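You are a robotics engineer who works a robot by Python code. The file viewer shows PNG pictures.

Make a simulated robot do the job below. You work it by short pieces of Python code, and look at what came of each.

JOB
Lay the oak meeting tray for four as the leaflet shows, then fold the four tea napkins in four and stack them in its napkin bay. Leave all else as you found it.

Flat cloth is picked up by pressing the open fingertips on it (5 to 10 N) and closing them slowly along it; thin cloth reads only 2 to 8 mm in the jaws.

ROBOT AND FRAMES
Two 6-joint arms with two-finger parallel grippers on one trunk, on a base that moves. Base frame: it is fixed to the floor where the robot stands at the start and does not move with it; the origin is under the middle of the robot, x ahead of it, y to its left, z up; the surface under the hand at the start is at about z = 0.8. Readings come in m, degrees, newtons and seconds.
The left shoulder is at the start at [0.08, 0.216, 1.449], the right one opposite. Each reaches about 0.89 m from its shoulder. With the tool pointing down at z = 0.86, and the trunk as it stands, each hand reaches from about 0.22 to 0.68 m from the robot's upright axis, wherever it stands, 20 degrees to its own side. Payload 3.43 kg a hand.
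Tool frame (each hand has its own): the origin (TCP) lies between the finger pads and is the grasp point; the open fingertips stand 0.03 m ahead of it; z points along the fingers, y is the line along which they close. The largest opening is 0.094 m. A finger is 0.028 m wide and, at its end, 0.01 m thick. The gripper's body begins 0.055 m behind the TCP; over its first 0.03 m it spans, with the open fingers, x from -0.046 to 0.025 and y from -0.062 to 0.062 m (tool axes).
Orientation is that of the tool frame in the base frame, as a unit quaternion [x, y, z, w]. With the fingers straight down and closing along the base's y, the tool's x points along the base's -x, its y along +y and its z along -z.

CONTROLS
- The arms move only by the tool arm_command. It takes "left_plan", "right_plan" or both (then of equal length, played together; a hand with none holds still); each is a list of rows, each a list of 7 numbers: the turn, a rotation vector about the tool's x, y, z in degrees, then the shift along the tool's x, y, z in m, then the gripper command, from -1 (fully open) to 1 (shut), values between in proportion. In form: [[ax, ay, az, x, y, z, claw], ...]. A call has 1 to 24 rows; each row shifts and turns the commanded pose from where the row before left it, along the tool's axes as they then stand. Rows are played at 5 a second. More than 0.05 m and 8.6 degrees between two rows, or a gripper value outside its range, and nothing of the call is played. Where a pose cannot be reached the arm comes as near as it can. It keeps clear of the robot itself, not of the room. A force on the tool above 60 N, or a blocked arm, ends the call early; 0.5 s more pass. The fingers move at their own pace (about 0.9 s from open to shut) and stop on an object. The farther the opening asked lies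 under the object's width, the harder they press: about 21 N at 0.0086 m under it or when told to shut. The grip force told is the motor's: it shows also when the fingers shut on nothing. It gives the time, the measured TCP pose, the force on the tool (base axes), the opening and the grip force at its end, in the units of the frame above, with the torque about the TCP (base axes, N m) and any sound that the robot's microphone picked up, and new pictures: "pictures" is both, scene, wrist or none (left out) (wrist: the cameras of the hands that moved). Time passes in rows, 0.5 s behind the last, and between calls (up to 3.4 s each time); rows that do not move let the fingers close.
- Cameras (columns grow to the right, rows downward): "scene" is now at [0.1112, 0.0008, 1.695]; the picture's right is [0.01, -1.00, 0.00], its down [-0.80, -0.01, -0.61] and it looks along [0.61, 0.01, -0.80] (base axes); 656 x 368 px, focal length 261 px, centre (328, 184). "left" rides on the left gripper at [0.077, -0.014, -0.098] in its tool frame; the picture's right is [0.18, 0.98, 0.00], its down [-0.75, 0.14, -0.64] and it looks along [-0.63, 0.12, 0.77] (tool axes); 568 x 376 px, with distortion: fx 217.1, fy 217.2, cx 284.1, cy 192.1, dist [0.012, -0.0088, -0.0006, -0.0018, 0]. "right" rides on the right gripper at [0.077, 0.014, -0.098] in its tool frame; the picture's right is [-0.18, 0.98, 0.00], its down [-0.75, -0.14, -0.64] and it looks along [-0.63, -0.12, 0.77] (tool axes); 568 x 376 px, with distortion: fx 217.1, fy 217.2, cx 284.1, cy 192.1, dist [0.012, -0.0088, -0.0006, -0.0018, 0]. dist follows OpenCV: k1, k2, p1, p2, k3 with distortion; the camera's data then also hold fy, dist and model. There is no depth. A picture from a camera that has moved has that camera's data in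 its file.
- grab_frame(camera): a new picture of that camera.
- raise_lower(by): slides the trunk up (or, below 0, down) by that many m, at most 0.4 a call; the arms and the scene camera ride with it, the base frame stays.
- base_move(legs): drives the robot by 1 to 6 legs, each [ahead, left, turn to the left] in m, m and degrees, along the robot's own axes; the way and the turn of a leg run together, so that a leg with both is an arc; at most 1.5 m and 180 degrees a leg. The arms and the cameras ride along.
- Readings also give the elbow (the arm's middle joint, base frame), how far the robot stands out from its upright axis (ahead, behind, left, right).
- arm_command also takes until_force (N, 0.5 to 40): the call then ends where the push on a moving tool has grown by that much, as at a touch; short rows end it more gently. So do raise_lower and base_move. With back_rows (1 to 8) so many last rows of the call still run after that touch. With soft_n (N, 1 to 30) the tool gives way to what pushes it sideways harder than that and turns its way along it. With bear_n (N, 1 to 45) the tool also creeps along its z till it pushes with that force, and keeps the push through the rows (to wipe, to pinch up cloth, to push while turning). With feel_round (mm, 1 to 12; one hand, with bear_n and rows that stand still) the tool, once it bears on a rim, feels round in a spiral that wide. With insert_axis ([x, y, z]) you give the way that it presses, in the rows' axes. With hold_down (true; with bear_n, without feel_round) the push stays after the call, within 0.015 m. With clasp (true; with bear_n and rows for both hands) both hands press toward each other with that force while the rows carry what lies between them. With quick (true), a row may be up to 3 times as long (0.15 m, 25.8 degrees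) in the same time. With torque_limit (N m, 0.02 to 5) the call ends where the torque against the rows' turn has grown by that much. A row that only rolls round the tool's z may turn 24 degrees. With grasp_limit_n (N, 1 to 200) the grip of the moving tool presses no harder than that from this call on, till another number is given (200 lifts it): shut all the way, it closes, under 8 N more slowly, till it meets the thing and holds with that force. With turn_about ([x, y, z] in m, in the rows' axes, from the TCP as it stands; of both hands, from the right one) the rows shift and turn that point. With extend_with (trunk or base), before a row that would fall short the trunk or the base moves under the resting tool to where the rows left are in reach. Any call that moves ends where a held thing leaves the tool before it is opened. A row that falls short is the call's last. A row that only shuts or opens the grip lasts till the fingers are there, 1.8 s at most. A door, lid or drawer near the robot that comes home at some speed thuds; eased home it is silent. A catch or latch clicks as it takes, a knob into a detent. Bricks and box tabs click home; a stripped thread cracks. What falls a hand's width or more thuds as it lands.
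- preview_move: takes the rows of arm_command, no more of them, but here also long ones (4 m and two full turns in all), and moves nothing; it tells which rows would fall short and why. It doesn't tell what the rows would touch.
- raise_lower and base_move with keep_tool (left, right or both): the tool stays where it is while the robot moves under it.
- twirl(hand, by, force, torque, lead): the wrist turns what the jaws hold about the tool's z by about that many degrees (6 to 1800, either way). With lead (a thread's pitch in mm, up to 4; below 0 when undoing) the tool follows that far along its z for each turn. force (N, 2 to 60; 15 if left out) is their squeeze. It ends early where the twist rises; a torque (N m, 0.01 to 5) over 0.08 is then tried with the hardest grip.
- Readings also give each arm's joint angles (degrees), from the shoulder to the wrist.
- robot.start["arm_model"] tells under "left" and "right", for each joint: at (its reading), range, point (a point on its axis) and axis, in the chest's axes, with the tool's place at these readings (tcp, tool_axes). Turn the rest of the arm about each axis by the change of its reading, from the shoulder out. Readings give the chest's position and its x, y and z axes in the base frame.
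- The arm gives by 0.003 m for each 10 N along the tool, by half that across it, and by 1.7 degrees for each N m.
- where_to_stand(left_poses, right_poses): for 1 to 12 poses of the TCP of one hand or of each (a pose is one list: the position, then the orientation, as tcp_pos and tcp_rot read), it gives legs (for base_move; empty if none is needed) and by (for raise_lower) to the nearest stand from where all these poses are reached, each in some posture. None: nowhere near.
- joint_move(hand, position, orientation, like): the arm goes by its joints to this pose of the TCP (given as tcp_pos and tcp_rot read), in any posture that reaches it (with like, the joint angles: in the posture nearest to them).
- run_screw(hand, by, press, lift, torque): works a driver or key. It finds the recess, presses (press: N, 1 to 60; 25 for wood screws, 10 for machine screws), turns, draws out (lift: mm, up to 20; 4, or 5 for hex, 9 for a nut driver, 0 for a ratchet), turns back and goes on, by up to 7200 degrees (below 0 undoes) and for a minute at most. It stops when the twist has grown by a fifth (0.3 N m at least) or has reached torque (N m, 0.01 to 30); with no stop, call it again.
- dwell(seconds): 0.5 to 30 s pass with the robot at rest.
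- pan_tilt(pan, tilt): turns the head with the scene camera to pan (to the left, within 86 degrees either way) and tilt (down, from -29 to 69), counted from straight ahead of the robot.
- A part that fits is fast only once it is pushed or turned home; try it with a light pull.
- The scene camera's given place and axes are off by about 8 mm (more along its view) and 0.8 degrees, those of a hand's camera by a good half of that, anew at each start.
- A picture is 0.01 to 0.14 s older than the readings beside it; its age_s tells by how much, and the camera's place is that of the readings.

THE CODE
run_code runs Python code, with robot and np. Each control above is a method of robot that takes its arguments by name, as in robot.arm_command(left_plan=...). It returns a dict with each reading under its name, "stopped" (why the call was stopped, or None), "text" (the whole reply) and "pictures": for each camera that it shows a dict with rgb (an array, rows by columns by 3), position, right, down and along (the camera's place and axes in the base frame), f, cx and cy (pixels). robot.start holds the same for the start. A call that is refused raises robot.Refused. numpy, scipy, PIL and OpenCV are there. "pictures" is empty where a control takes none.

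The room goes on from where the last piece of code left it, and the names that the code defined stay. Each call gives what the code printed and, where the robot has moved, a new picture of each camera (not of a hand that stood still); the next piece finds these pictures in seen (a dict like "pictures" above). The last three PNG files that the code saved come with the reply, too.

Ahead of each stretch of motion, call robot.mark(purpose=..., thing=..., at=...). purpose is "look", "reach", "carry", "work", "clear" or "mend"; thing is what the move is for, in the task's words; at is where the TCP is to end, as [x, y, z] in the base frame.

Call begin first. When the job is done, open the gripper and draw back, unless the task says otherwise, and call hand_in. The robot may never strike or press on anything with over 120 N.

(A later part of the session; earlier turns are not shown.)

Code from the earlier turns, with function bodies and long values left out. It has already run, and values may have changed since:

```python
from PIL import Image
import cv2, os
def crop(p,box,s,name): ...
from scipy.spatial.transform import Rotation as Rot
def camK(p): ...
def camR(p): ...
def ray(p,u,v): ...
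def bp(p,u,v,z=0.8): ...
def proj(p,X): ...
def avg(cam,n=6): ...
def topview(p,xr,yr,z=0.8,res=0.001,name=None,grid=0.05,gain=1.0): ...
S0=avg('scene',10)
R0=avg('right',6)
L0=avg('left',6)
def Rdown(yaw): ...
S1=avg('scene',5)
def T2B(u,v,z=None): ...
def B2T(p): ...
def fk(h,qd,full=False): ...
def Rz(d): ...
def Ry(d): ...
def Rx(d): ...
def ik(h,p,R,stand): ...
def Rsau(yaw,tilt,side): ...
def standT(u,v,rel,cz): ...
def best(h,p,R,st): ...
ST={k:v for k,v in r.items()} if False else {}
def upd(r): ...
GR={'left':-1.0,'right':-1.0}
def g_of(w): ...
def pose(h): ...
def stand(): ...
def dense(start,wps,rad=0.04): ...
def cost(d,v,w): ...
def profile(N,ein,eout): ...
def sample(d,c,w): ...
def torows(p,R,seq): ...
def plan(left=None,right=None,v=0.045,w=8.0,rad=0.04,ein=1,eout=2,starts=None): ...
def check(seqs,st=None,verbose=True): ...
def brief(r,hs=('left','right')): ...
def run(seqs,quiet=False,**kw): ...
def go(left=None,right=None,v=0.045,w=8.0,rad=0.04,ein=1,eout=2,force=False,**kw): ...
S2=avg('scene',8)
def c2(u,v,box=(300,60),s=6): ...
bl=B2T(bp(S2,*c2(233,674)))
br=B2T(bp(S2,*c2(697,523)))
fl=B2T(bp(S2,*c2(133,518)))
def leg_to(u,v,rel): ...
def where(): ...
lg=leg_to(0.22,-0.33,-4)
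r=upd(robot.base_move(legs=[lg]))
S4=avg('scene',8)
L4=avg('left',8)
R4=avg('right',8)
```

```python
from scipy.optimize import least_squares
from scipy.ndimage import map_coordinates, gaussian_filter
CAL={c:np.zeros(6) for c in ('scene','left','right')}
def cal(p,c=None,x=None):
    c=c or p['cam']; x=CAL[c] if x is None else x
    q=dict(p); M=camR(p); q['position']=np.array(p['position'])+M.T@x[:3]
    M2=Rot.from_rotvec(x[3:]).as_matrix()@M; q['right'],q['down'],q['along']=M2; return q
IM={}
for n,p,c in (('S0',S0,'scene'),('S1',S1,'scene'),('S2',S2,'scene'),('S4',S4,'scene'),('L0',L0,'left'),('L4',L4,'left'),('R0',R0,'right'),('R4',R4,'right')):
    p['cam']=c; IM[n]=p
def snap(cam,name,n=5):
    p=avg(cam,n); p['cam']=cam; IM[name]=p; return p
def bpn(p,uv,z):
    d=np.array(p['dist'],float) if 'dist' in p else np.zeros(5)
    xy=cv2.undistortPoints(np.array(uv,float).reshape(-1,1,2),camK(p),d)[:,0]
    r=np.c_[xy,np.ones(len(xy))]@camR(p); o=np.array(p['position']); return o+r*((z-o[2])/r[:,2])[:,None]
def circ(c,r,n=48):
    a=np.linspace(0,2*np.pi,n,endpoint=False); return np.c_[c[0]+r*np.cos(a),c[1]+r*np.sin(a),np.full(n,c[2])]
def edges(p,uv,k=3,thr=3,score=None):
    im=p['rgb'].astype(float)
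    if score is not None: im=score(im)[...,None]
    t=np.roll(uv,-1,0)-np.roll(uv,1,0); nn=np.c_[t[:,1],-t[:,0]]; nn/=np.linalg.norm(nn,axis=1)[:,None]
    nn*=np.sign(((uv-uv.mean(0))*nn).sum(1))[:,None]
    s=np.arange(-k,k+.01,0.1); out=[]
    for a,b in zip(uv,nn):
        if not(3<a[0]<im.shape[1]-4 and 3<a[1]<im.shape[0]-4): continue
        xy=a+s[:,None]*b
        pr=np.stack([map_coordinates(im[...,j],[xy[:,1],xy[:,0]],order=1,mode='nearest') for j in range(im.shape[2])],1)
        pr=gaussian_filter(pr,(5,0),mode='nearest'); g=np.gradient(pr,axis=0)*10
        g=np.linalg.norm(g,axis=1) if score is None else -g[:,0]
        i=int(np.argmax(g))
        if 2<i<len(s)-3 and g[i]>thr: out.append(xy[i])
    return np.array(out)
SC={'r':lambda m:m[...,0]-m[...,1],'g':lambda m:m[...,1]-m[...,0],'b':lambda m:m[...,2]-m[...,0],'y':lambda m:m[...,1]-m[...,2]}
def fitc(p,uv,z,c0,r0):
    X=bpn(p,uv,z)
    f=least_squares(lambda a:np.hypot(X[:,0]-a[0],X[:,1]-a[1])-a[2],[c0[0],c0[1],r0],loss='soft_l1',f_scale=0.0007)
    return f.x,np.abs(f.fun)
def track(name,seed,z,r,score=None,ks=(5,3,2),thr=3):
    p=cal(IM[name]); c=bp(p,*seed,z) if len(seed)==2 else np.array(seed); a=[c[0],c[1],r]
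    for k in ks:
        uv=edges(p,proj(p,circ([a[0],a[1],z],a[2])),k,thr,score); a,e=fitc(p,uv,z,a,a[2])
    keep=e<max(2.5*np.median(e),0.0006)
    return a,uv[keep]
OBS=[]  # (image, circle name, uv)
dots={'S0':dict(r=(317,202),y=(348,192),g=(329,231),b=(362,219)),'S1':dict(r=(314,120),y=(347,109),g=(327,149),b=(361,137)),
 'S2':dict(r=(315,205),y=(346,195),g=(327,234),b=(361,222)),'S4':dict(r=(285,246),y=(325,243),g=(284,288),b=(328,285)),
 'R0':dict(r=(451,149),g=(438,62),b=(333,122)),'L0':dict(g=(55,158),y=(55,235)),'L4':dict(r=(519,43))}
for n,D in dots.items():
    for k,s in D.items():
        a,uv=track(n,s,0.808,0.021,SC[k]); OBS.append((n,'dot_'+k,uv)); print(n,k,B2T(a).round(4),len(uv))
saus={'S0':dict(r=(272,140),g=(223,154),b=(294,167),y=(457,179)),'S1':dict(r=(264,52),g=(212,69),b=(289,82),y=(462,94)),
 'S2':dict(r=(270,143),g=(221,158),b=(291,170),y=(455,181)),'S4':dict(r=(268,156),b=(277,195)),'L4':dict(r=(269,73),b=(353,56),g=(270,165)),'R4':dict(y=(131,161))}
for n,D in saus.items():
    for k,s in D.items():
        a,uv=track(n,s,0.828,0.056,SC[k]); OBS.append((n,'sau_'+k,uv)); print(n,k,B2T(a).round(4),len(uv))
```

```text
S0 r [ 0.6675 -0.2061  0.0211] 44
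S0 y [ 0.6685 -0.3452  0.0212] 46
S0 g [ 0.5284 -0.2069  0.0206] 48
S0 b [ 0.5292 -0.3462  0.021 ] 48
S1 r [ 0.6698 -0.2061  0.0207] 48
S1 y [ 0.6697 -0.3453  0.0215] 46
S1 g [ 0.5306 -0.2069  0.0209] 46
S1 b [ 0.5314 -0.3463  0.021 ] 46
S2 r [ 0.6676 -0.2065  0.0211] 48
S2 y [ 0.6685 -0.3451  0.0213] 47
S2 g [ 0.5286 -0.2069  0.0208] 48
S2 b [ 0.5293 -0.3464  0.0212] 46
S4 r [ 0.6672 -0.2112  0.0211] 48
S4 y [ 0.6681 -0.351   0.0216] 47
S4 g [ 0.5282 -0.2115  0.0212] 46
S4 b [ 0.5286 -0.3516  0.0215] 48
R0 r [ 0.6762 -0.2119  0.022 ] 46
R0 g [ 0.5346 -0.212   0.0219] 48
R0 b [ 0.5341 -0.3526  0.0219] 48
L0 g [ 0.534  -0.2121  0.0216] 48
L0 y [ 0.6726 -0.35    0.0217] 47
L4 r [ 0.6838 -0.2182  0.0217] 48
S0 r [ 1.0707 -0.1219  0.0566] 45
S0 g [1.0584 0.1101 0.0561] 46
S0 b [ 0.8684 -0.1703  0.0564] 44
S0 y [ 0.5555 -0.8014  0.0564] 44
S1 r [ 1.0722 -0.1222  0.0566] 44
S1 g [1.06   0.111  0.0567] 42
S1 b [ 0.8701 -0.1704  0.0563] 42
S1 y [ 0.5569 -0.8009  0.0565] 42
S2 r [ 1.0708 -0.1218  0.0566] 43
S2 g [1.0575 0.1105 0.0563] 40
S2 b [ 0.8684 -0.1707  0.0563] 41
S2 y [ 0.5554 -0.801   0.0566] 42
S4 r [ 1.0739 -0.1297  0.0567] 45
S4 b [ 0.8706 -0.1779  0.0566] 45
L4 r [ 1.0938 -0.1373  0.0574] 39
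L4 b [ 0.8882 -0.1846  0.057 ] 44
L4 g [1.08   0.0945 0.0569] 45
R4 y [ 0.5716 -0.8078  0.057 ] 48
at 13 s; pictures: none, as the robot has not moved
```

```python
GRP={'dot':[0.808,0.021],'sau':[0.828,0.056]}   # group: z, r
XY={}
def grp(n): return n.split('_')[0]
def BA(verbose=True,use=None,prior=1.0,fixz={}):
    obs=[o for o in OBS if use is None or use(o)]
    names=sorted({o[1] for o in obs}); gs=sorted({grp(n) for n in names}); cams=list(CAL)
    for n in names:
        if n not in XY:
            o=[o for o in obs if o[1]==n][-1]; XY[n]=bpn(cal(IM[o[0]]),o[2],GRP[grp(n)][0]).mean(0)[:2]
    und=[]
    for o in obs:
        p=IM[o[0]]; d=np.array(p['dist'],float) if 'dist' in p else np.zeros(5)
        xy=cv2.undistortPoints(o[2].reshape(-1,1,2),camK(p),d)[:,0]; und.append(np.c_[xy,np.ones(len(xy))])
    x0=np.concatenate([CAL[c] for c in cams]+[GRP[g] for g in gs]+[XY[n] for n in names]+[np.zeros(3)])
    def res(x,split=False):
        C={c:x[6*i:6*i+6] for i,c in enumerate(cams)}; G={g:x[18+2*i:20+2*i] for i,g in enumerate(gs)}; o0=18+2*len(gs)
        Q={n:x[o0+2*i:o0+2*i+2] for i,n in enumerate(names)}; eb=dict(zip(cams,x[-3:]))
        cache={}; out=[]
        for o,U in zip(obs,und):
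            if o[0] not in cache:
                p=cal(IM[o[0]],x=C[IM[o[0]]['cam']]); cache[o[0]]=(p['position'],np.array([p['right'],p['down'],p['along']]),p['f'],p['cam'])
            pos,M,f,cm=cache[o[0]]; z,r=G[grp(o[1])]; ry=U@M; s=(z-pos[2])/ry[:,2]; X=pos+ry*s[:,None]
            e=(np.hypot(*(X[:,:2]-Q[o[1]]).T)-r)
            out.append((e*f/s-eb[cm])/0.25*np.sqrt(6/len(e)) if not split else (e,(X[:,:2]-Q[o[1]])))
        if split: return out
        for c in cams:
            k=1 if c=='scene' else 0.6
            out.append(C[c][:3]/(0.006*k*prior)); out.append(C[c][3:]/(np.radians(0.6)*k*prior))
        out.append(x[-3:]/0.1)
        for g,(z,sg) in fixz.items(): out.append([(G[g][0]-z)/sg])
        return np.concatenate(out)
    f=least_squares(res,x0,loss='soft_l1',x_scale=1e-3); x=f.x
    for i,c in enumerate(cams): CAL[c]=x[6*i:6*i+6].copy()
    for i,g in enumerate(gs): GRP[g]=x[18+2*i:20+2*i].copy()
    for i,n in enumerate(names): XY[n]=x[18+2*len(gs)+2*i:][:2].copy()
    sd=np.sqrt(np.diag(np.linalg.pinv(f.jac.T@f.jac)))
    if verbose:
        print('cost',round(f.cost,1),'edge bias',x[-3:].round(2))
        for i,c in enumerate(cams): print(c,(CAL[c][:3]*1000).round(1),np.degrees(CAL[c][3:]).round(2),'sd',(sd[6*i:6*i+3]*1000).round(1))
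        for i,g in enumerate(gs): print(g,GRP[g].round(4),'sd',sd[18+2*i:20+2*i].round(4))
        for i,n in enumerate(names): print(n,B2T(XY[n]).round(4),'sd',sd[18+2*len(gs)+2*i:][:2].round(4))
    if verbose>1:
        for o,(e,d) in zip(obs,res(x,True)):
            A=np.c_[d/np.linalg.norm(d,axis=1)[:,None],np.ones(len(d))]; print(o[0],o[1],(np.linalg.lstsq(A,e,rcond=None)[0]*1000).round(1))
BA(2)
```

```text
cost 49.8 edge bias [-0.13  0.01  0.  ]
scene [ 1.5 -0.9  4.7] [-0.47 -0.1  -0.17] sd [1.6 1.6 0.8]
left [1.4 3.2 0.2] [ 0.26 -0.24 -0.23] sd [0.8 0.8 0.7]
right [3.  3.8 6.8] [-0.26  0.1   0.3 ] sd [1.1 1.5 1.3]
dot [0.8057 0.0218] sd [0.0014 0.0001]
sau [0.8201 0.0579] sd [0.0015 0.0002]
dot_b [ 0.5393 -0.354 ] sd [0.0005 0.0006]
dot_g [ 0.5392 -0.214 ] sd [0.0005 0.0006]
dot_r [ 0.6792 -0.2141] sd [0.0005 0.0006]
dot_y [ 0.6796 -0.3537] sd [0.0007 0.0006]
sau_b [ 0.8872 -0.1798] sd [0.0007 0.0005]
sau_g [1.0812 0.1042] sd [0.0009 0.0009]
sau_r [ 1.0944 -0.1315] sd [0.001  0.0006]
sau_y [ 0.5679 -0.8167] sd [0.0008 0.0008]
S0 dot_r [-0.1  0.5 -0.5]
S0 dot_y [ 0.3  0.4 -0.3]
S0 dot_g [-0.3  0.2 -1. ]
S0 dot_b [-0.   0.3 -0.7]
S1 dot_r [ 0.5  0.2 -0.9]
S1 dot_y [ 0.1 -0.3 -0.2]
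S1 dot_g [ 0.2 -0.1 -0.8]
S1 dot_b [ 0.7  0.1 -0.7]
S2 dot_r [ 0.3  0.  -0.5]
S2 dot_y [ 0.3  0.4 -0.3]
S2 dot_g [-0.1  0.1 -0.9]
S2 dot_b [ 0.2  0.2 -0.4]
S4 dot_r [-0.4 -0.2 -0.5]
S4 dot_y [-0.2 -0.4 -0.1]
S4 dot_g [-0.  -0.1 -0.6]
S4 dot_b [-0.1 -0.3 -0.2]
R0 dot_r [ 0.1  0.1 -0. ]
R0 dot_g [ 0. -0. -0.]
R0 dot_b [-0.1 -0.   0. ]
L0 dot_g [0.  0.  0.1]
L0 dot_y [-0.1  0.   0.2]
L4 dot_r [-0.1 -0.1  0.1]
S0 sau_r [-0.3  0.1 -0.2]
S0 sau_g [ 0.7  0.  -0.8]
S0 sau_b [ 0.2  0.4 -0.6]
S0 sau_y [-0.1 -0.  -0.7]
S1 sau_r [-0.4 -0.8 -0.3]
S1 sau_g [-0.3 -0.  -0.1]
S1 sau_b [ 0.1 -0.2 -0.8]
S1 sau_y [ 0.2 -0.1 -0.6]
S2 sau_r [-0.3  0.2 -0.3]
S2 sau_g [-0.4 -0.1 -0.6]
S2 sau_b [ 0.1 -0.2 -0.7]
S2 sau_y [-0.3  0.2 -0.6]
S4 sau_r [-0.2 -0.2 -0.3]
S4 sau_b [ 0.  -0.2 -0.5]
L4 sau_r [0.3 0.3 0.1]
L4 sau_b [-0.1  0.  -0.1]
L4 sau_g [ 0.   0.  -0.2]
R4 sau_y [ 0.  -0.   0.1]
at 13 s; pictures: none, as the robot has not moved
```

```python
def tri(obs):
    A=np.zeros((3,3));b=np.zeros(3); L=[]
    for n,u,v in obs:
        p=cal(IM[n]); r=ray(p,u,v); M=np.eye(3)-np.outer(r,r); w=1 if p['cam']=='scene' else 4
        A+=M*w; b+=w*M@p['position']; L.append((M,p['position']))
    X=np.linalg.solve(A,b); return X,[round(np.linalg.norm(M@(X-o))*1000,1) for M,o in L]
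def conc(name,c,z,r,ks=(4,2.5,2),score=None,thr=1.0):
    p=cal(IM[name]); a=[z,r]
    for k in ks:
        uv=edges(p,proj(p,circ([c[0],c[1],a[0]],a[1],72)),k,thr,score)
        f=least_squares(lambda a:np.hypot(*(bpn(p,uv,a[0])[:,:2]-c[:2]).T)-a[1],a,loss='soft_l1',f_scale=0.0004); a=f.x
    return a.round(4),len(uv),np.median(np.abs(f.fun)).round(4)
print('floor b',conc('L4',XY['sau_b'],0.805,0.026),'r',conc('L4',XY['sau_r'],0.805,0.026),'y',conc('R4',XY['sau_y'],0.805,0.026))
print('well r',conc('L4',XY['dot_r'],0.809,0.033),'g',conc('R0',XY['dot_g'],0.809,0.033),conc('L0',XY['dot_g'],0.809,0.033),'b',conc('R0',XY['dot_b'],0.809,0.033))
def zoom(items,name,half=14,s=12):
    tiles=[]
    for n,u,v in items:
        u0,v0=int(round(u))-half,int(round(v))-half
        im=np.array(Image.fromarray(IM[n]['rgb']).crop((u0,v0,u0+2*half,v0+2*half)).resize((2*half*s,)*2,Image.BICUBIC))
        im=np.clip(im*1.4,0,255).astype(np.uint8)
        cv2.drawMarker(im,(int((u-u0+.5)*s),int((v-v0+.5)*s)),(255,255,255),cv2.MARKER_CROSS,14,1)
        cv2.putText(im,'%s %.1f %.1f'%(n,u,v),(3,14),0,0.5,(255,255,255),1); tiles.append(im)
    while len(tiles)%4: tiles.append(tiles[0]*0)
    Image.fromarray(np.vstack([np.hstack(tiles[i:i+4]) for i in range(0,len(tiles),4)])).save(name)
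def cc(u,v): return (235+u/4.5-.5,v/4.5-.5)
pts={'blueFR':cc(307,467),'blueNR':cc(878,638),'yelFR':cc(957,634)}
items=[]
for k,uv in pts.items():
    X=bp(cal(L4),*uv,0.8); print(k,B2T(X))
    items.append(('L4',)+uv)
    for n in ('S0','S4','L0'): items.append((n,)+tuple(proj(cal(IM[n]),X)[0]))
zoom(items,'a.png')
```

```text
floor b (array([0.8052, 0.0279]), 72, np.float64(0.0006)) r (array([0.8065, 0.0279]), 72, np.float64(0.0004)) y (array([0.8045, 0.0278]), 72, np.float64(0.0003))
well r (array([0.809 , 0.0334]), 72, np.float64(0.0002)) g (array([0.8091, 0.0334]), 72, np.float64(0.0001)) (array([0.8093, 0.0334]), 72, np.float64(0.0002)) b (array([0.8089, 0.0337]), 72, np.float64(0.0001))
blueFR [ 0.99632795 -0.08557329  0.8       ]
blueNR [ 0.72314947 -0.07904562  0.8       ]
yelFR [ 0.70114858 -0.0873325   0.8       ]
at 13 s; pictures: a.png
```

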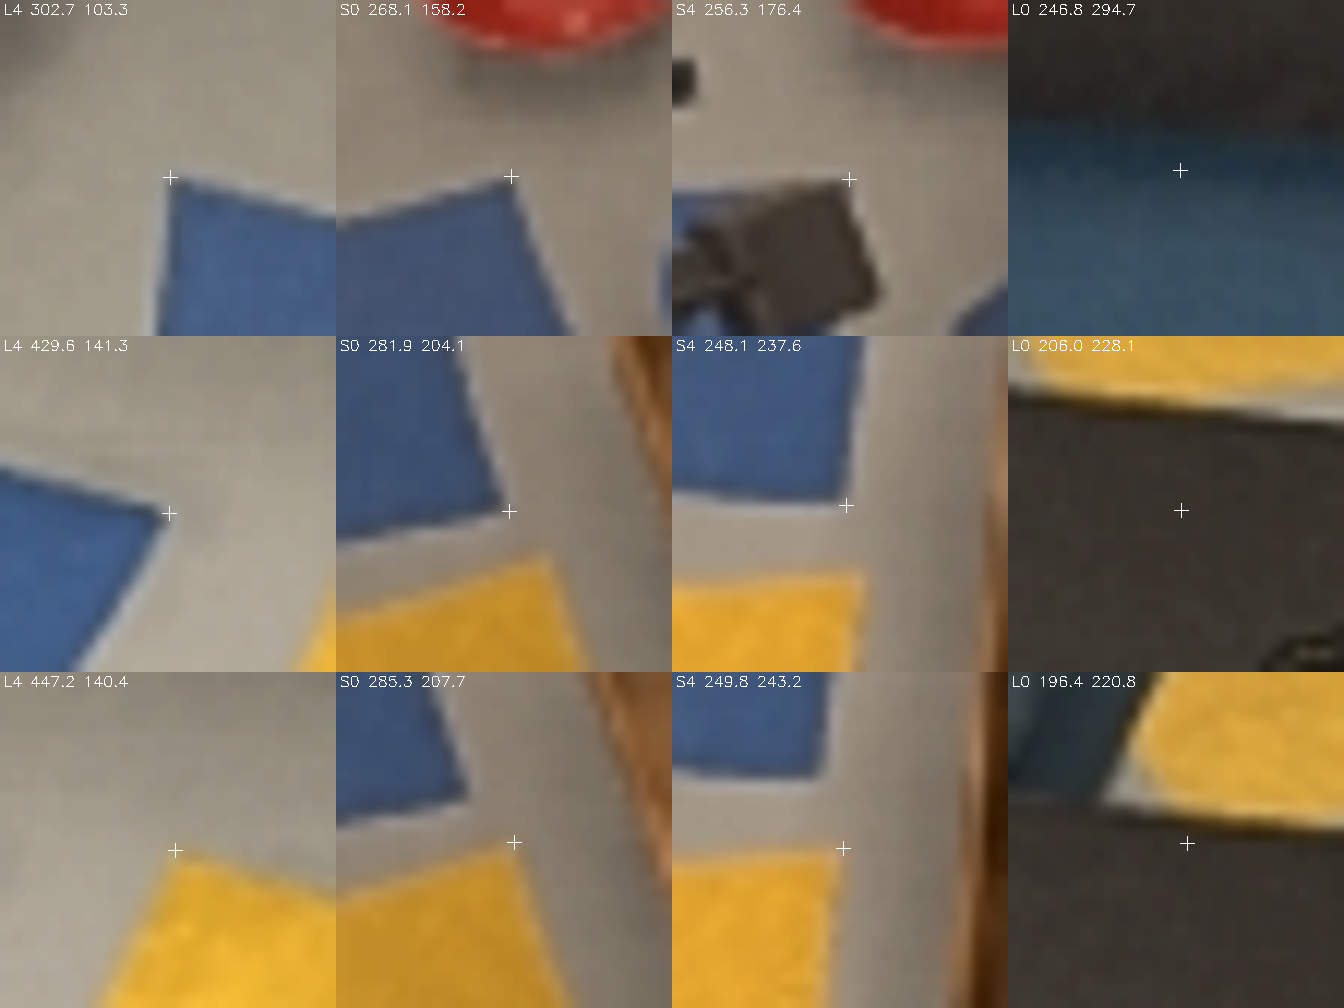

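```python
def tview(p,tp,tR,x,name,yr=(-0.075,0.075),zr=(-0.09,0.05),res=0.00015):
    ys=np.arange(yr[0],yr[1],res); zs=np.arange(zr[1],zr[0],-res); Z,Y=np.meshgrid(zs,ys,indexing='ij')
    X=np.stack([np.full(Z.size,x),Y.ravel(),Z.ravel()],1)@tR.T+tp
    uv=proj(p,X).astype(np.float32); im=cv2.remap(p['rgb'],uv[:,0].reshape(Z.shape),uv[:,1].reshape(Z.shape),cv2.INTER_CUBIC)
    im=(255*(im/255.)**0.6).astype(np.uint8)
    for z in np.arange(-0.09,0.051,0.01):
        r_=int((zr[1]-z)/res); cv2.putText(im,'%d'%round(z*1000),(0,r_),0,0.45,(255,255,0),1)
        for y in np.arange(-0.07,0.071,0.01): cv2.drawMarker(im,(int((y-yr[0])/res),r_),(255,255,0),cv2.MARKER_CROSS,5,1)
    for y in np.arange(-0.07,0.071,0.01): cv2.putText(im,'%d'%round(y*1000),(int((y-yr[0])/res)-10,12),0,0.45,(255,255,0),1)
    Image.fromarray(im).save(name)
tview(cal(L4),*pose('left'),0.012,'a.png'); tview(cal(R4),*pose('right'),0.012,'b.png')
crop(S4,(150,150,280,240),9,'c.png')
```

```text
at 13 s; pictures: a.png, b.png, c.png
```

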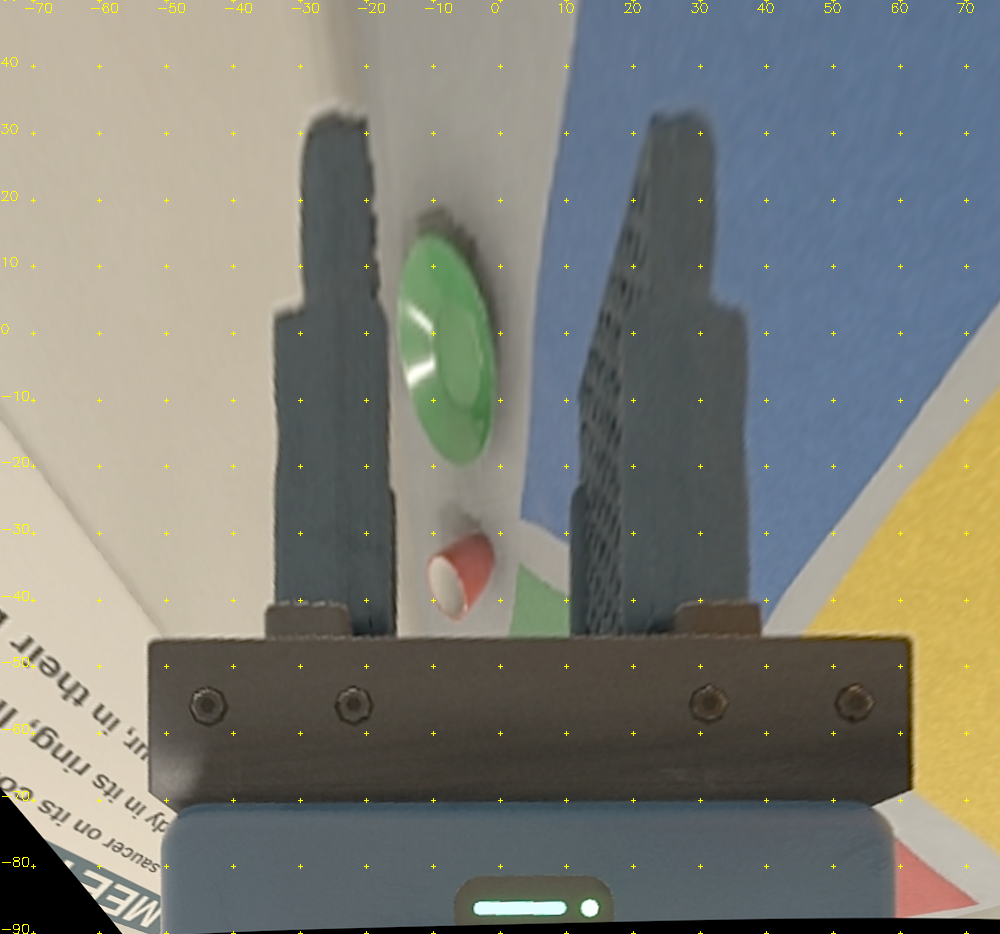

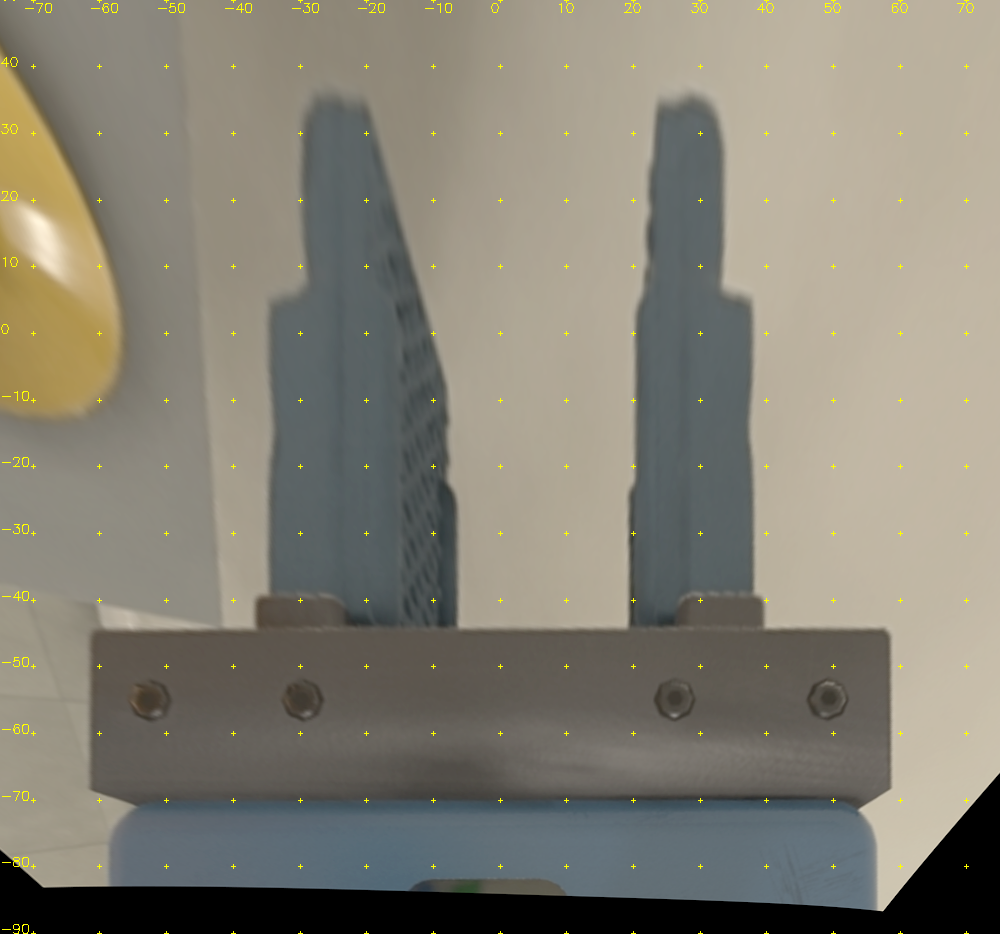

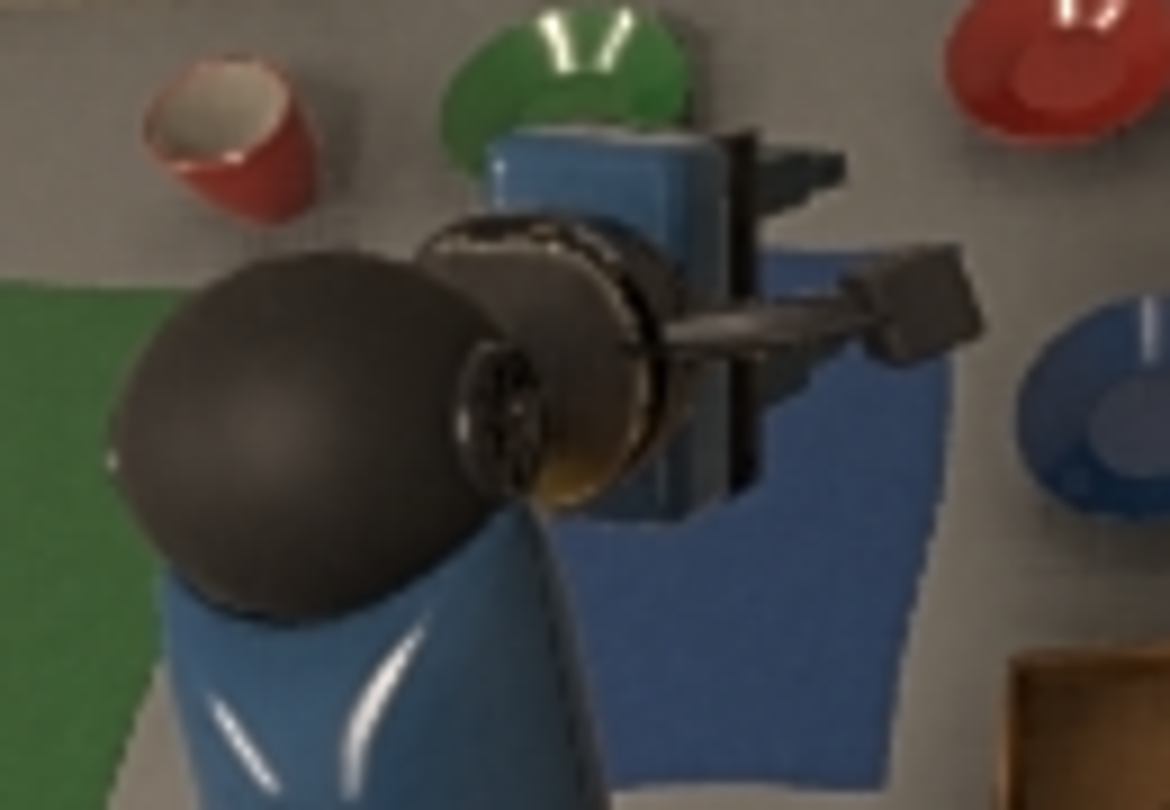

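```python
def tv(p,ur,vr,z=0.8,res=0.001,name=None,grid=0.05,gain=1.3,pts=None):
    if isinstance(p,str): p=IM[p]
    p=cal(p)
    us=np.arange(ur[1],ur[0],-res); vs=np.arange(vr[1],vr[0],-res); U,V=np.meshgrid(us,vs,indexing='ij')
    X=T2B(U.ravel(),V.ravel(),np.full(U.size,z)).T
    uv=proj(p,X).astype(np.float32)
    im=cv2.remap(p['rgb'],uv[:,0].reshape(U.shape),uv[:,1].reshape(U.shape),cv2.INTER_CUBIC)
    im=np.clip(im*gain,0,255).astype(np.uint8)
    if grid:
        gv=np.arange(np.ceil(vr[0]/grid)*grid,vr[1],grid)
        for x in np.arange(np.ceil(ur[0]/grid)*grid,ur[1],grid):
            r=int(round((ur[1]-x)/res)); cv2.putText(im,'%.2f'%x,(0,r-2),0,0.4,(255,255,255),1)
            for y in gv: cv2.drawMarker(im,(int(round((vr[1]-y)/res)),r),(255,255,255),cv2.MARKER_CROSS,5,1)
        for y in gv: cv2.putText(im,'%.2f'%y,(int(round((vr[1]-y)/res))-14,10),0,0.4,(255,255,255),1)
    if pts is not None:
        for a in pts: cv2.drawMarker(im,(int(round((vr[1]-a[1])/res)),int(round((ur[1]-a[0])/res))),(255,0,255),cv2.MARKER_TILTED_CROSS,7,1)
    if name: Image.fromarray(im).save(name)
    return im
def save(ims,name,cols=2):
    ims=list(ims)
    while len(ims)%cols: ims.append(ims[0]*0)
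    Image.fromarray(np.vstack([np.hstack(ims[i:i+cols]) for i in range(0,len(ims),cols)])).save(name)
save([tv(n,(0.42,0.80),(-0.68,-0.1),0.83,0.0008) for n in ('S4','R0','L0','L4')],'a.png')
```

```text
at 13 s; pictures: a.png
```

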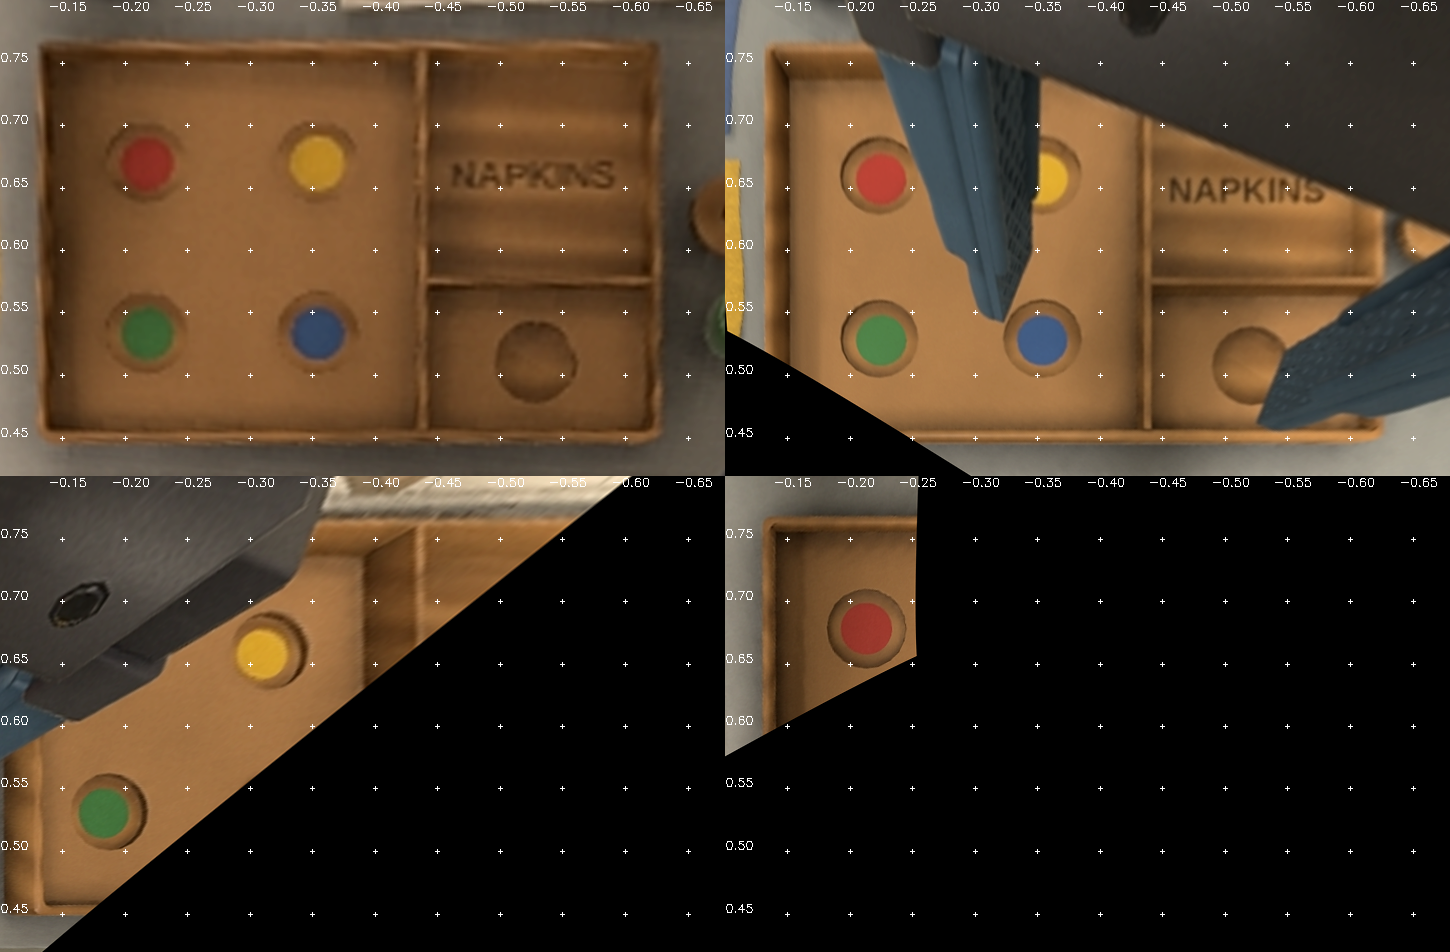

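```python
def boxpts(x,y,z,step=0.008):
    ax=[np.linspace(a,b,max(2,int(np.ceil((b-a)/step))+1)) for a,b in (x,y,z)]
    G=np.stack(np.meshgrid(*ax,indexing='ij'),-1).reshape(-1,3)
    m=np.zeros(len(G),bool)
    for i,(a,b) in enumerate((x,y,z)): m|=(G[:,i]==a)|(G[:,i]==b)
    return G[m]
_BODY=np.vstack([boxpts((-0.046,0.025),(-0.047,0.047),(-0.13,-0.055),0.01)])
def handpts(h,w):
    F=[]
    for s in (1,-1):
        for (t,z) in ((0.010,(0.003,0.03)),(0.015,(-0.055,0.003))):
            F.append(boxpts((-0.014,0.014),tuple(sorted((s*w/2,s*(w/2+t)))),z,0.005))
    cy=-0.014 if h=='left' else 0.014
    cam=boxpts((0.066,0.102),(cy-0.016,cy+0.016),(-0.125,-0.088),0.012)
    return np.vstack(F),np.vstack([_BODY,cam])
def sd_box(P,c,hs,R=None):
    q=P-np.array(c); q=q@R if R is not None else q
    d=np.abs(q)-np.array(hs); return np.linalg.norm(np.maximum(d,0),axis=1)+np.minimum(d.max(1),0)
def sd_cyl(P,c,r,z0,z1):
    d=np.c_[np.hypot(P[:,0]-c[0],P[:,1]-c[1])-r,np.abs(P[:,2]-(z0+z1)/2)-(z1-z0)/2]
    return np.linalg.norm(np.maximum(d,0),axis=1)+np.minimum(d.max(1),0)
def bx(u,v,z): return lambda P:sd_box(P,[np.mean(u),np.mean(v),np.mean(z)],[np.ptp(u)/2,np.ptp(v)/2,np.ptp(z)/2])
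def cy(c,r,z0,z1): return lambda P:sd_cyl(P,c,r,z0,z1)
tl,e=tri([('S2',)+c2(151,268),('S4',315+75/9-.5,115+172/9-.5)]); tr,e2=tri([('S2',)+c2(670,136),('S4',315+1180/9-.5,115+90/9-.5)])
b1,e3=tri([('S2',)+c2(233,674),('S4',315+118/9-.5,115+870/9-.5)]); b2,e4=tri([('S2',)+c2(697,523),('S4',315+1080/9-.5,115+783/9-.5)])
print(B2T(tl).round(3),B2T(tr).round(3),B2T(b1).round(3),B2T(b2).round(3),e,e2,e3,e4)
print('foot',B2T(bp(cal(S2),*c2(133,518))),B2T(bp(cal(S4),315+78/9-.5,115+515/9-.5)))
print('table far',[B2T(bp(cal(S4),u/2.5-.5,v/2.5-.5)).round(3) for u,v in ((277,383),(800,352))],'near',[B2T(bp(cal(S4),u/2.5-.5,v/2.5-.5)).round(3) for u,v in ((400,845),(1282,777))])
print('poster',B2T(tri([('S0',252,66),('S4',627/2.5-.5,188/2.5-.5)])[0]))
for n,D in {'S4':dict(r=(175,162),y=(311,147),g=(436,273)),'S2':dict(r=(188,163),y=(306,127),g=(438,187))}.items():
    for k,s in D.items(): print(n,k,[B2T(bp(cal(IM[n]),*s,z)).round(3) for z in (0.855,0.865)])
```

```text
[ 0.959 -0.368  1.066] [ 0.981 -0.795  1.057] [ 0.807 -0.373  0.808] [ 0.826 -0.798  0.795] [np.float64(0.3), np.float64(0.3)] [np.float64(0.3), np.float64(0.3)] [np.float64(0.4), np.float64(0.4)] [np.float64(0.4), np.float64(0.4)]
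foot [ 1.0003951  -0.36596565  0.8       ] [ 1.00109696 -0.36761155  0.8       ]
table far [array([1.176, 0.579, 0.8  ]), array([ 1.185, -0.362,  0.8  ])] near [array([0.427, 0.149, 0.8  ]), array([ 0.424, -0.919,  0.8  ])]
poster [ 1.18872299 -0.12636708  1.14329657]
S4 r [array([1.053, 0.237, 0.855]), array([1.044, 0.23 , 0.865])]
S4 y [array([ 1.095, -0.322,  0.855]), array([ 1.086, -0.322,  0.865])]
S4 g [array([ 0.538, -0.695,  0.855]), array([ 0.536, -0.69 ,  0.865])]
S2 r [array([1.061, 0.237, 0.855]), array([1.05 , 0.233, 0.865])]
S2 y [array([ 1.1  , -0.322,  0.855]), array([ 1.088, -0.319,  0.865])]
S2 g [array([ 0.544, -0.699,  0.855]), array([ 0.539, -0.691,  0.865])]
at 13 s; pictures: none, as the robot has not moved
```

```python
lb=np.array([0.814,-0.584,0.80]); lt=np.array([0.969,-0.582,1.062]); ez=(lt-lb)/np.linalg.norm(lt-lb); ey=np.array([-0.04,1,0]); ey=ey-ez*(ey@ez); ey/=np.linalg.norm(ey); RL=np.stack([np.cross(ey,ez),ey,ez],1)
OB={'table':bx((0.425,1.18),(-0.92,0.6),(0.76,0.80)),'wall':bx((1.19,1.5),(-2,2),(0,3)),'wallR':bx((-1,1.5),(-1.5,-1.10),(0,3)),
 'leaflet':lambda P:sd_box(P,(lb+lt)/2,[0.003,0.216,0.153],RL),'lfoot':bx((0.81,1.02),(-0.80,-0.366),(0.8,0.805)),
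 'tfloor':bx((0.447,0.768),(-0.628,-0.132),(0.8,0.809)),'tnear':bx((0.447,0.455),(-0.628,-0.132),(0.8,0.831)),'tfar':bx((0.76,0.768),(-0.628,-0.132),(0.8,0.831)),
 'tleft':bx((0.447,0.768),(-0.14,-0.132),(0.8,0.831)),'tright':bx((0.447,0.768),(-0.628,-0.62),(0.8,0.831)),'tdiv':bx((0.447,0.768),(-0.442,-0.434),(0.8,0.831)),'tdiv2':bx((0.571,0.578),(-0.62,-0.44),(0.8,0.831)),
 'lid':cy((0.635,-0.69),0.036,0.8,0.83)}
CUP={'r':(1.042,0.229),'y':(1.083,-0.320),'g':(0.535,-0.689)}
for k,c in CUP.items(): OB['cup_'+k]=cy(c,0.033,0.8,0.87)
for k in 'rgby': OB['sau_'+k]=cy(B2T(XY['sau_'+k]),0.058,0.8,0.821)
def clear(h,p,R,w,st=None,skip=(),ob=None,n=3):
    st=st or stand(); ob=ob or OB; F,Bd=handpts(h,w); parts={'fing':(B2T(F@R.T+p),0),'body':(B2T(Bd@R.T+p),0)}
    W=p-0.205*R[:,2]; parts['wrist']=(B2T(np.linspace(p-0.13*R[:,2],W,6)),0.046)
    b=best(h,p,R,st)
    if b[0] is not None:
        sh=np.array([st[0],st[1],st[3]])+Rz(st[2])@np.array([0.0797,0.2156*(1 if h=='left' else -1),0])
        parts['fore']=(B2T(np.linspace(W,b[2],20)),0.05); parts['upper']=(B2T(np.linspace(sh,b[2],15)),0.06)
    L=[(round(float((f(P).min()-r)*1000)),a,k) for a,(P,r) in parts.items() for k,f in ob.items() if k not in skip and (a,k) not in skip]
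    return sorted(L)[:n]
def clearseq(seqs,st=None,skip=(),n=4):
    for h,s in seqs.items():
        D={}
        for i,(p,R,g) in enumerate(s):
            for d,a,k in clear(h,p,R,0.047*(1-g),st,skip,n=6):
                if (a,k) not in D or d<D[(a,k)][0]: D[(a,k)]=(d,i)
        print(' clear',h,sorted([(d,a,k,i) for (a,k),(d,i) in D.items()])[:n])
AL=38.
def saupose(c,yawT,side,w,zc,rt):
    """zc: height of the lower finger's outer tip corner; rt: radius at which the lower pad's tip stands"""
    R=Rsau(21.5+yawT,90-AL,side); a=np.radians(AL); d=np.array([np.cos(np.radians(21.5+yawT)),np.sin(np.radians(21.5+yawT)),0])
    up=d*np.sin(a)+np.array([0,0,np.cos(a)])
    padtip=np.array([c[0],c[1],zc+0.01*np.cos(a)])-d*rt
    return padtip+up*w/2-0.03*R[:,2],R,d
SIDE={'left':-1,'right':1}
s0=stand()
for cz in (1.29,):
  st=s0[:3]+(cz,)
  for k in 'ybrg':
    h='right' if k=='y' else 'left'
    for ya in range(-75,61,15):
        p,R,d=saupose(XY['sau_'+k],ya,SIDE[h],0.022,0.801,0.048); b=best(h,p,R,st)
        p2,R2,d=saupose(XY['dot_'+k],ya,SIDE[h],0.012,0.8095,0.048); b2=best(h,p2,R2,st)
        print(k,ya,'pick %.0f'%b[1],clear(h,p,R,0.022,st,skip=('sau_'+k,('fing','table')),n=1),'| put %.0f'%b2[1],None if b2[0] is None else b2[0].round().astype(int),clear(h,p2,R2,0.012,st,skip=(('fing','tfloor'),('fing','table')),n=1))
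```

```text
y -75 pick 18 [(-30, 'body', 'cup_g')] | put -4 [ -55   31    0   60  -46 -119 -156] [(28, 'body', 'tfloor')]
y -60 pick 20 [(-22, 'body', 'cup_g')] | put 1 [ -59   21    0   76  -51 -114 -170] [(28, 'body', 'tfloor')]
y -45 pick 19 [(9, 'body', 'cup_g')] | put -7 [ -61   12    0   89  -53 -107  179] [(28, 'body', 'tfloor')]
y -30 pick 20 [(21, 'body', 'cup_g')] | put 4 [-62   2   0 101 -53 -97 168] [(28, 'body', 'tfloor')]
y -15 pick 24 [(33, 'body', 'table')] | put 14 [-60  -7   0 111 -49 -85 158] [(28, 'body', 'tfloor')]
y 0 pick 26 [(33, 'body', 'table')] | put 28 [-54 -15   0 119 -41 -70 144] [(28, 'body', 'tfloor')]
y 15 pick 14 [(33, 'body', 'table')] | put 24 [-43 -22   0 123 -24 -54 120] [(6, 'body', 'tdiv')]
y 30 pick 4 [(33, 'body', 'table')] | put 23 [-27 -23   0 124   7 -49  82] [(6, 'body', 'tdiv')]
y 45 pick -4 [(33, 'body', 'table')] | put 25 [-13 -19   0 122  32 -60  49] [(5, 'fing', 'tdiv')]
y 60 pick -9 [(33, 'body', 'table')] | put 31 [ -4 -12   0 116  45 -76  30] [(-1, 'fing', 'tdiv')]
b -75 pick 23 [(33, 'body', 'table')] | put 18 [  0 -31   0 129  49 -81  18] [(25, 'body', 'tnear')]
b -60 pick 31 [(33, 'body', 'table')] | put 14 [-13 -40   0 133  40 -57  35] [(6, 'body', 'tnear')]
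b -45 pick 42 [(30, 'body', 'tfar')] | put 13 [-45 -44   0 134  -4 -38  95] [(6, 'body', 'tnear')]
b -30 pick 49 [(2, 'body', 'tleft')] | put 15 [-74 -39   0 132 -42 -60 148] [(0, 'fing', 'tnear')]
b -15 pick 44 [(2, 'body', 'tleft')] | put 8 [-86 -30   0 128 -50 -83 164] [(-2, 'fing', 'tnear')]
b 0 pick 43 [(2, 'body', 'tleft')] | put 1 [-88 -20   0 122 -53 -98 171] [(-2, 'fing', 'tnear')]
b 15 pick 44 [(2, 'body', 'tfar')] | put -6 [ -86  -10    0  114  -54 -110  178] [(-2, 'fing', 'tnear')]
b 30 pick 24 [(2, 'body', 'tfar')] | put -4 [ -82   -1    0  105  -54 -119 -175] [(0, 'fing', 'tnear')]
b 45 pick 9 [(2, 'body', 'tfar')] | put -11 [ -77    7    0   95  -52 -126 -167] [(5, 'fing', 'tdiv')]
b 60 pick -6 [(6, 'body', 'leaflet')] | put -17 [ -72   14    0   86  -47 -132 -157] [(-2, 'fing', 'tdiv')]
r -75 pick -99 [(32, 'body', 'sau_g')] | put 10 [  27   -4    0  108   54 -105    6] [(-4, 'fing', 'tleft')]
r -60 pick -99 [(33, 'body', 'table')] | put 22 [ 27 -13   0 117  52 -93  15] [(-4, 'fing', 'tleft')]
r -45 pick -99 [(33, 'body', 'table')] | put 23 [ 23 -23   0 124  47 -78  25] [(1, 'fing', 'tleft')]
r -30 pick 9 [(33, 'body', 'table')] | put 18 [ 12 -31   0 129  35 -58  44] [(6, 'body', 'tleft')]
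r -15 pick 28 [(33, 'body', 'table')] | put 17 [ -9 -34   0 130   3 -44  87] [(6, 'body', 'tleft')]
r 0 pick 32 [(20, 'body', 'sau_b')] | put 18 [-31 -31   0 129 -33 -56 133] [(28, 'body', 'tfloor')]
r 15 pick 27 [(20, 'body', 'sau_b')] | put 19 [-43 -24   0 125 -46 -75 153] [(28, 'body', 'tfloor')]
r 30 pick 5 [(16, 'body', 'sau_b')] | put 8 [-48 -14   0 118 -51 -91 164] [(28, 'body', 'tfloor')]
r 45 pick -99 [(19, 'body', 'cup_y')] | put -1 [ -48   -5    0  109  -54 -104  173] [(28, 'body', 'tfloor')]
r 60 pick -99 [(19, 'body', 'cup_y')] | put -7 [ -46    4    0   99  -54 -113 -179] [(28, 'body', 'tfloor')]
g -75 pick -99 [(-30, 'body', 'cup_r')] | put -0 [  42  -23    0  124   53 -115   -6] [(-4, 'fing', 'tleft')]
g -60 pick -99 [(-29, 'body', 'cup_r')] | put 10 [  48  -33    0  130   52 -105   -4] [(-4, 'fing', 'tleft')]
g -45 pick -99 [(-16, 'body', 'cup_r')] | put 13 [ 53 -44   0 134  52 -93  -2] [(1, 'fing', 'tleft')]
g -30 pick -99 [(11, 'body', 'cup_r')] | put 11 [ 46 -55   0 136  53 -71   4] [(0, 'fing', 'tnear')]
g -15 pick -99 [(33, 'body', 'table')] | put -1 [ 98 -67   0 136  48 -92 -28] [(-3, 'fing', 'tnear')]
g 0 pick 15 [(33, 'body', 'table')] | put -6 [ -90  -44    0  134  -52  -93 -178] [(-2, 'fing', 'tnear')]
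g 15 pick 23 [(33, 'body', 'table')] | put -4 [ -85  -34    0  130  -52 -105 -176] [(-3, 'fing', 'tnear')]
g 30 pick 18 [(33, 'body', 'table')] | put -2 [ -79  -24    0  124  -53 -115 -174] [(0, 'fing', 'tnear')]
g 45 pick -99 [(33, 'body', 'table')] | put -8 [ -73  -15    0  118  -53 -123 -171] [(6, 'body', 'tnear')]
g 60 pick -99 [(33, 'body', 'table')] | put -14 [ -66   -7    0  111  -52 -129 -166] [(6, 'body', 'tnear')]
at 13 s; pictures: none, as the robot has not moved
```

```python
robot.mark(purpose="reach",thing="yellow saucer and blue saucer",at=list(saupose(XY['sau_y'],0,1,0.022,0.81,0.07)[0]))
r=upd(robot.raise_lower(by=-0.15)); brief(r)
pR,RR_,dR=saupose(XY['sau_y'],0,1,0.022,0.812,0.072)
pL,RL_,dL=saupose(XY['sau_b'],-50,-1,0.022,0.812,0.072)
s=plan(left=[(pL-0.05*RL_[:,2]+[0,0,0.02],RL_,g_of(0.022)),(pL,RL_)],right=[(pR-0.05*RR_[:,2]+[0,0,0.04],RR_,g_of(0.022)),(pR,RR_)],v=0.04)
check(s); clearseq(s)
for h in s: print(robot.preview_move(**{h+'_plan':torows(*pose(h),s[h])})['text'])
```

```text
left T [ 0.7357 -0.1263  0.9913] F [1.1, -0.2, -0.2] w 0.0401 gf 0.0 q [7.8, -1.3, 0.0, 136.7, 9.2, -91.0, 81.0]
right T [ 0.6405 -0.7817  0.9909] F [-0.9, -0.8, 0.7] w 0.0401 gf 0.0 q [26.0, -1.1, 0.0, 136.6, -6.2, -90.9, 96.0]
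t 15.7 stopped: None chest z 1.299 []
left rows 9 min margin 12.7 at 0 end q [ 22.  12.   0.  88.  48. -80.  22.] max dq 10.0 elbow z min 0.936
right rows 9 min margin 6.7 at 1 end q [ 80. -14.   0. 117.  52. -93.  14.] max dq 15.0 elbow z min 0.935
 clear left [(12, 'fing', 'table', 8), (14, 'fing', 'sau_b', 8), (44, 'body', 'table', 8), (47, 'fing', 'tfar', 7)]
 clear right [(12, 'fing', 'table', 8), (14, 'fing', 'sau_y', 8), (47, 'body', 'table', 8), (79, 'fing', 'cup_g', 3)]
every row is in reach
right hand would fall short: row 3, 4, 5, 6, 7, 8, 9 (row 3: the arm would meet the robot's body; short by 0.008 m and 2.0 degrees; the last pose is in reach with the trunk moved by -0.05 m; with extend_with the robot looks for a place from which the rows are in reach)
at 16 s; pictures: scene, right, left
```

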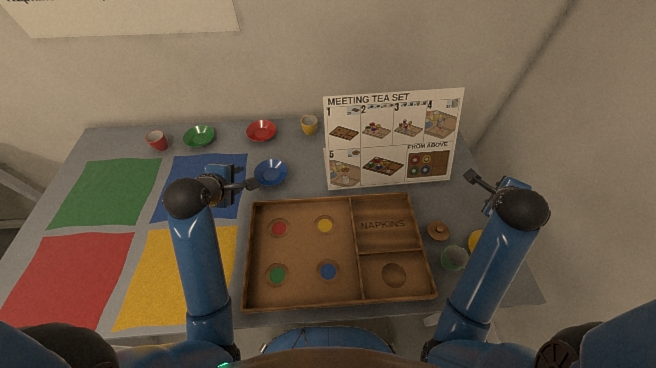

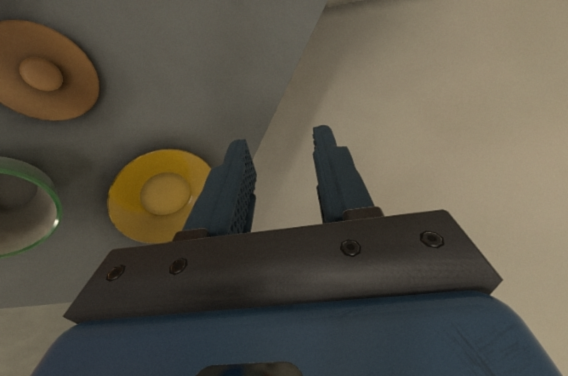

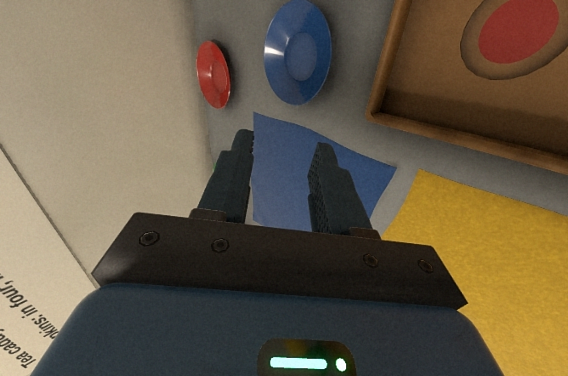

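```python
L5=snap('left','L5'); R5=snap('right','R5'); S5=snap('scene','S5')
def addc(n,name,score=None,ks=(3,2),verbose=False,thr=3):
    g=GRP[grp(name)]; c=XY[name]; a,uv=track(n,[c[0],c[1],g[0]],g[0],g[1],score or SC[name.split('_')[1][0]],ks,thr)
    OBS.append((n,name,uv))
    if verbose: print(n,name,((a-np.r_[c,g[1]])*1000).round(1),len(uv))
for n,name in [('L5','sau_r'),('L5','sau_b'),('L5','dot_r'),('S5','sau_r'),('S5','sau_g'),('S5','dot_r'),('S5','dot_g'),('S5','dot_b'),('S5','dot_y'),('R5','sau_y')]: addc(n,name,verbose=True)
o=OBS.pop(); OBS.append((o[0],o[1],o[2][(o[2][:,0]<205-(o[2][:,1]-170)*0.45)]))
BA()
def pv(h,poses):
    return robot.preview_move(**{h+'_plan':torows(*pose(h),[(p,R,GR[h]) for p,R in poses])})['text']
for ya in (-45,-35,-25,-15):
    p,R,d=saupose(XY['sau_y'],ya,1,0.022,0.801,0.048); p0=saupose(XY['sau_y'],ya,1,0.022,0.812,0.072)[0]
    b=best('right',p0,R,stand()); print(ya,b[0].round(),b[2]-ST['chest position'],clear('right',p,R,0.022,skip=('sau_y',('fing','table')),n=1),pv('right',[(p0+[0,0,0.03],R),(p0,R),(p,R)]))
```

```text
L5 sau_r [0.2 0.4 0.4] 42
L5 sau_b [-0.3  0.1  0.1] 40
L5 dot_r [-0.7 -0.   0.1] 37
S5 sau_r [-0.1 -0.   0. ] 46
S5 sau_g [-0.  -0.1 -0.4] 41
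S5 dot_r [ 0.  -0.2 -0.4] 46
S5 dot_g [-0.  -0.2 -0.4] 43
S5 dot_b [ 0.  -0.5 -0. ] 48
S5 dot_y [ 0.2 -0.6 -0.1] 48
R5 sau_y [-0.1 -0.5  0.4] 32
cost 69.5 edge bias [-0.14 -0.04 -0.03]
scene [ 1.4 -1.   4.3] [-0.45 -0.1  -0.15] sd [1.1 1.  0.6]
left [0.6 2.4 0.1] [ 0.38 -0.35 -0.31] sd [0.5 0.6 0.6]
right [2.3 3.9 7.2] [-0.32  0.05  0.35] sd [0.7 1.  0.9]
dot [0.8049 0.0219] sd [0.0011 0.0001]
sau [0.8202 0.0579] sd [0.0009 0.0001]
dot_b [ 0.5392 -0.3544] sd [0.0004 0.0005]
dot_g [ 0.539  -0.2142] sd [0.0004 0.0004]
dot_r [ 0.679  -0.2142] sd [0.0005 0.0004]
dot_y [ 0.6796 -0.354 ] sd [0.0006 0.0005]
sau_b [ 0.8869 -0.1796] sd [0.0005 0.0004]
sau_g [1.0804 0.1043] sd [0.0006 0.0006]
sau_r [ 1.0937 -0.1312] sd [0.0006 0.0005]
sau_y [ 0.5677 -0.8167] sd [0.0006 0.0006]
-45 [ 36. -36.   0. 131.  -6. -43.  97.] [-0.03245465 -0.122734   -0.31411119] [(9, 'body', 'cup_g')] right hand would fall short: row 1, 2, 3 (row 1: the arm would meet the robot's body; short by 0.095 m and 5.0 degrees; no clear posture reaches the last pose from here; it does with the base -0.1 m ahead and 0.0 to the left; it does with the tool turned by [-20.0, -14.0, -17.0] degrees about the base axes; with extend_with the robot looks for a place from which the rows are in reach)
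-35 [ 54. -35.   0. 130.  24. -48.  59.] [-0.0009975  -0.07627999 -0.31792367] [(19, 'body', 'cup_g')] right hand would fall short: row 1, 2, 3 (row 1: the arm would meet the robot's body; short by 0.11 m and 5.0 degrees; no clear posture reaches the last pose from here; it does with the base -0.071 m ahead and -0.071 to the left; it does with the tool turned by [-18.0, 4.0, -24.0] degrees about the base axes; with extend_with the robot looks for a place from which the rows are in reach)
-25 [ 67. -31.   0. 128.  40. -62.  36.] [ 0.04298773 -0.06505999 -0.33049685] [(26, 'body', 'cup_g')] right hand would fall short: row 1, 2, 3 (row 1: the arm would meet the robot's body; short by 0.118 m and 10.0 degrees; no clear posture reaches the last pose from here; it does with the base 0.0 m ahead and 0.1 to the left; it does with the tool turned by [14.0, 20.0, 17.0] degrees about the base axes; with extend_with the robot looks for a place from which the rows are in reach)
-15 [ 75. -24.   0. 124.  47. -76.  25.] [ 0.0791413  -0.0833756  -0.34492585] [(33, 'body', 'table')] right hand would fall short: row 1, 2, 3 (row 1: the arm would meet the robot's body; short by 0.122 m and 15.0 degrees; no clear posture reaches the last pose from here; it does with the base 0.071 m ahead and 0.071 to the left; it does with the tool turned by [-3.0, 30.0, 0.0] degrees about the base axes; with extend_with the robot looks for a place from which the rows are in reach)
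at 16 s; pictures: scene
```

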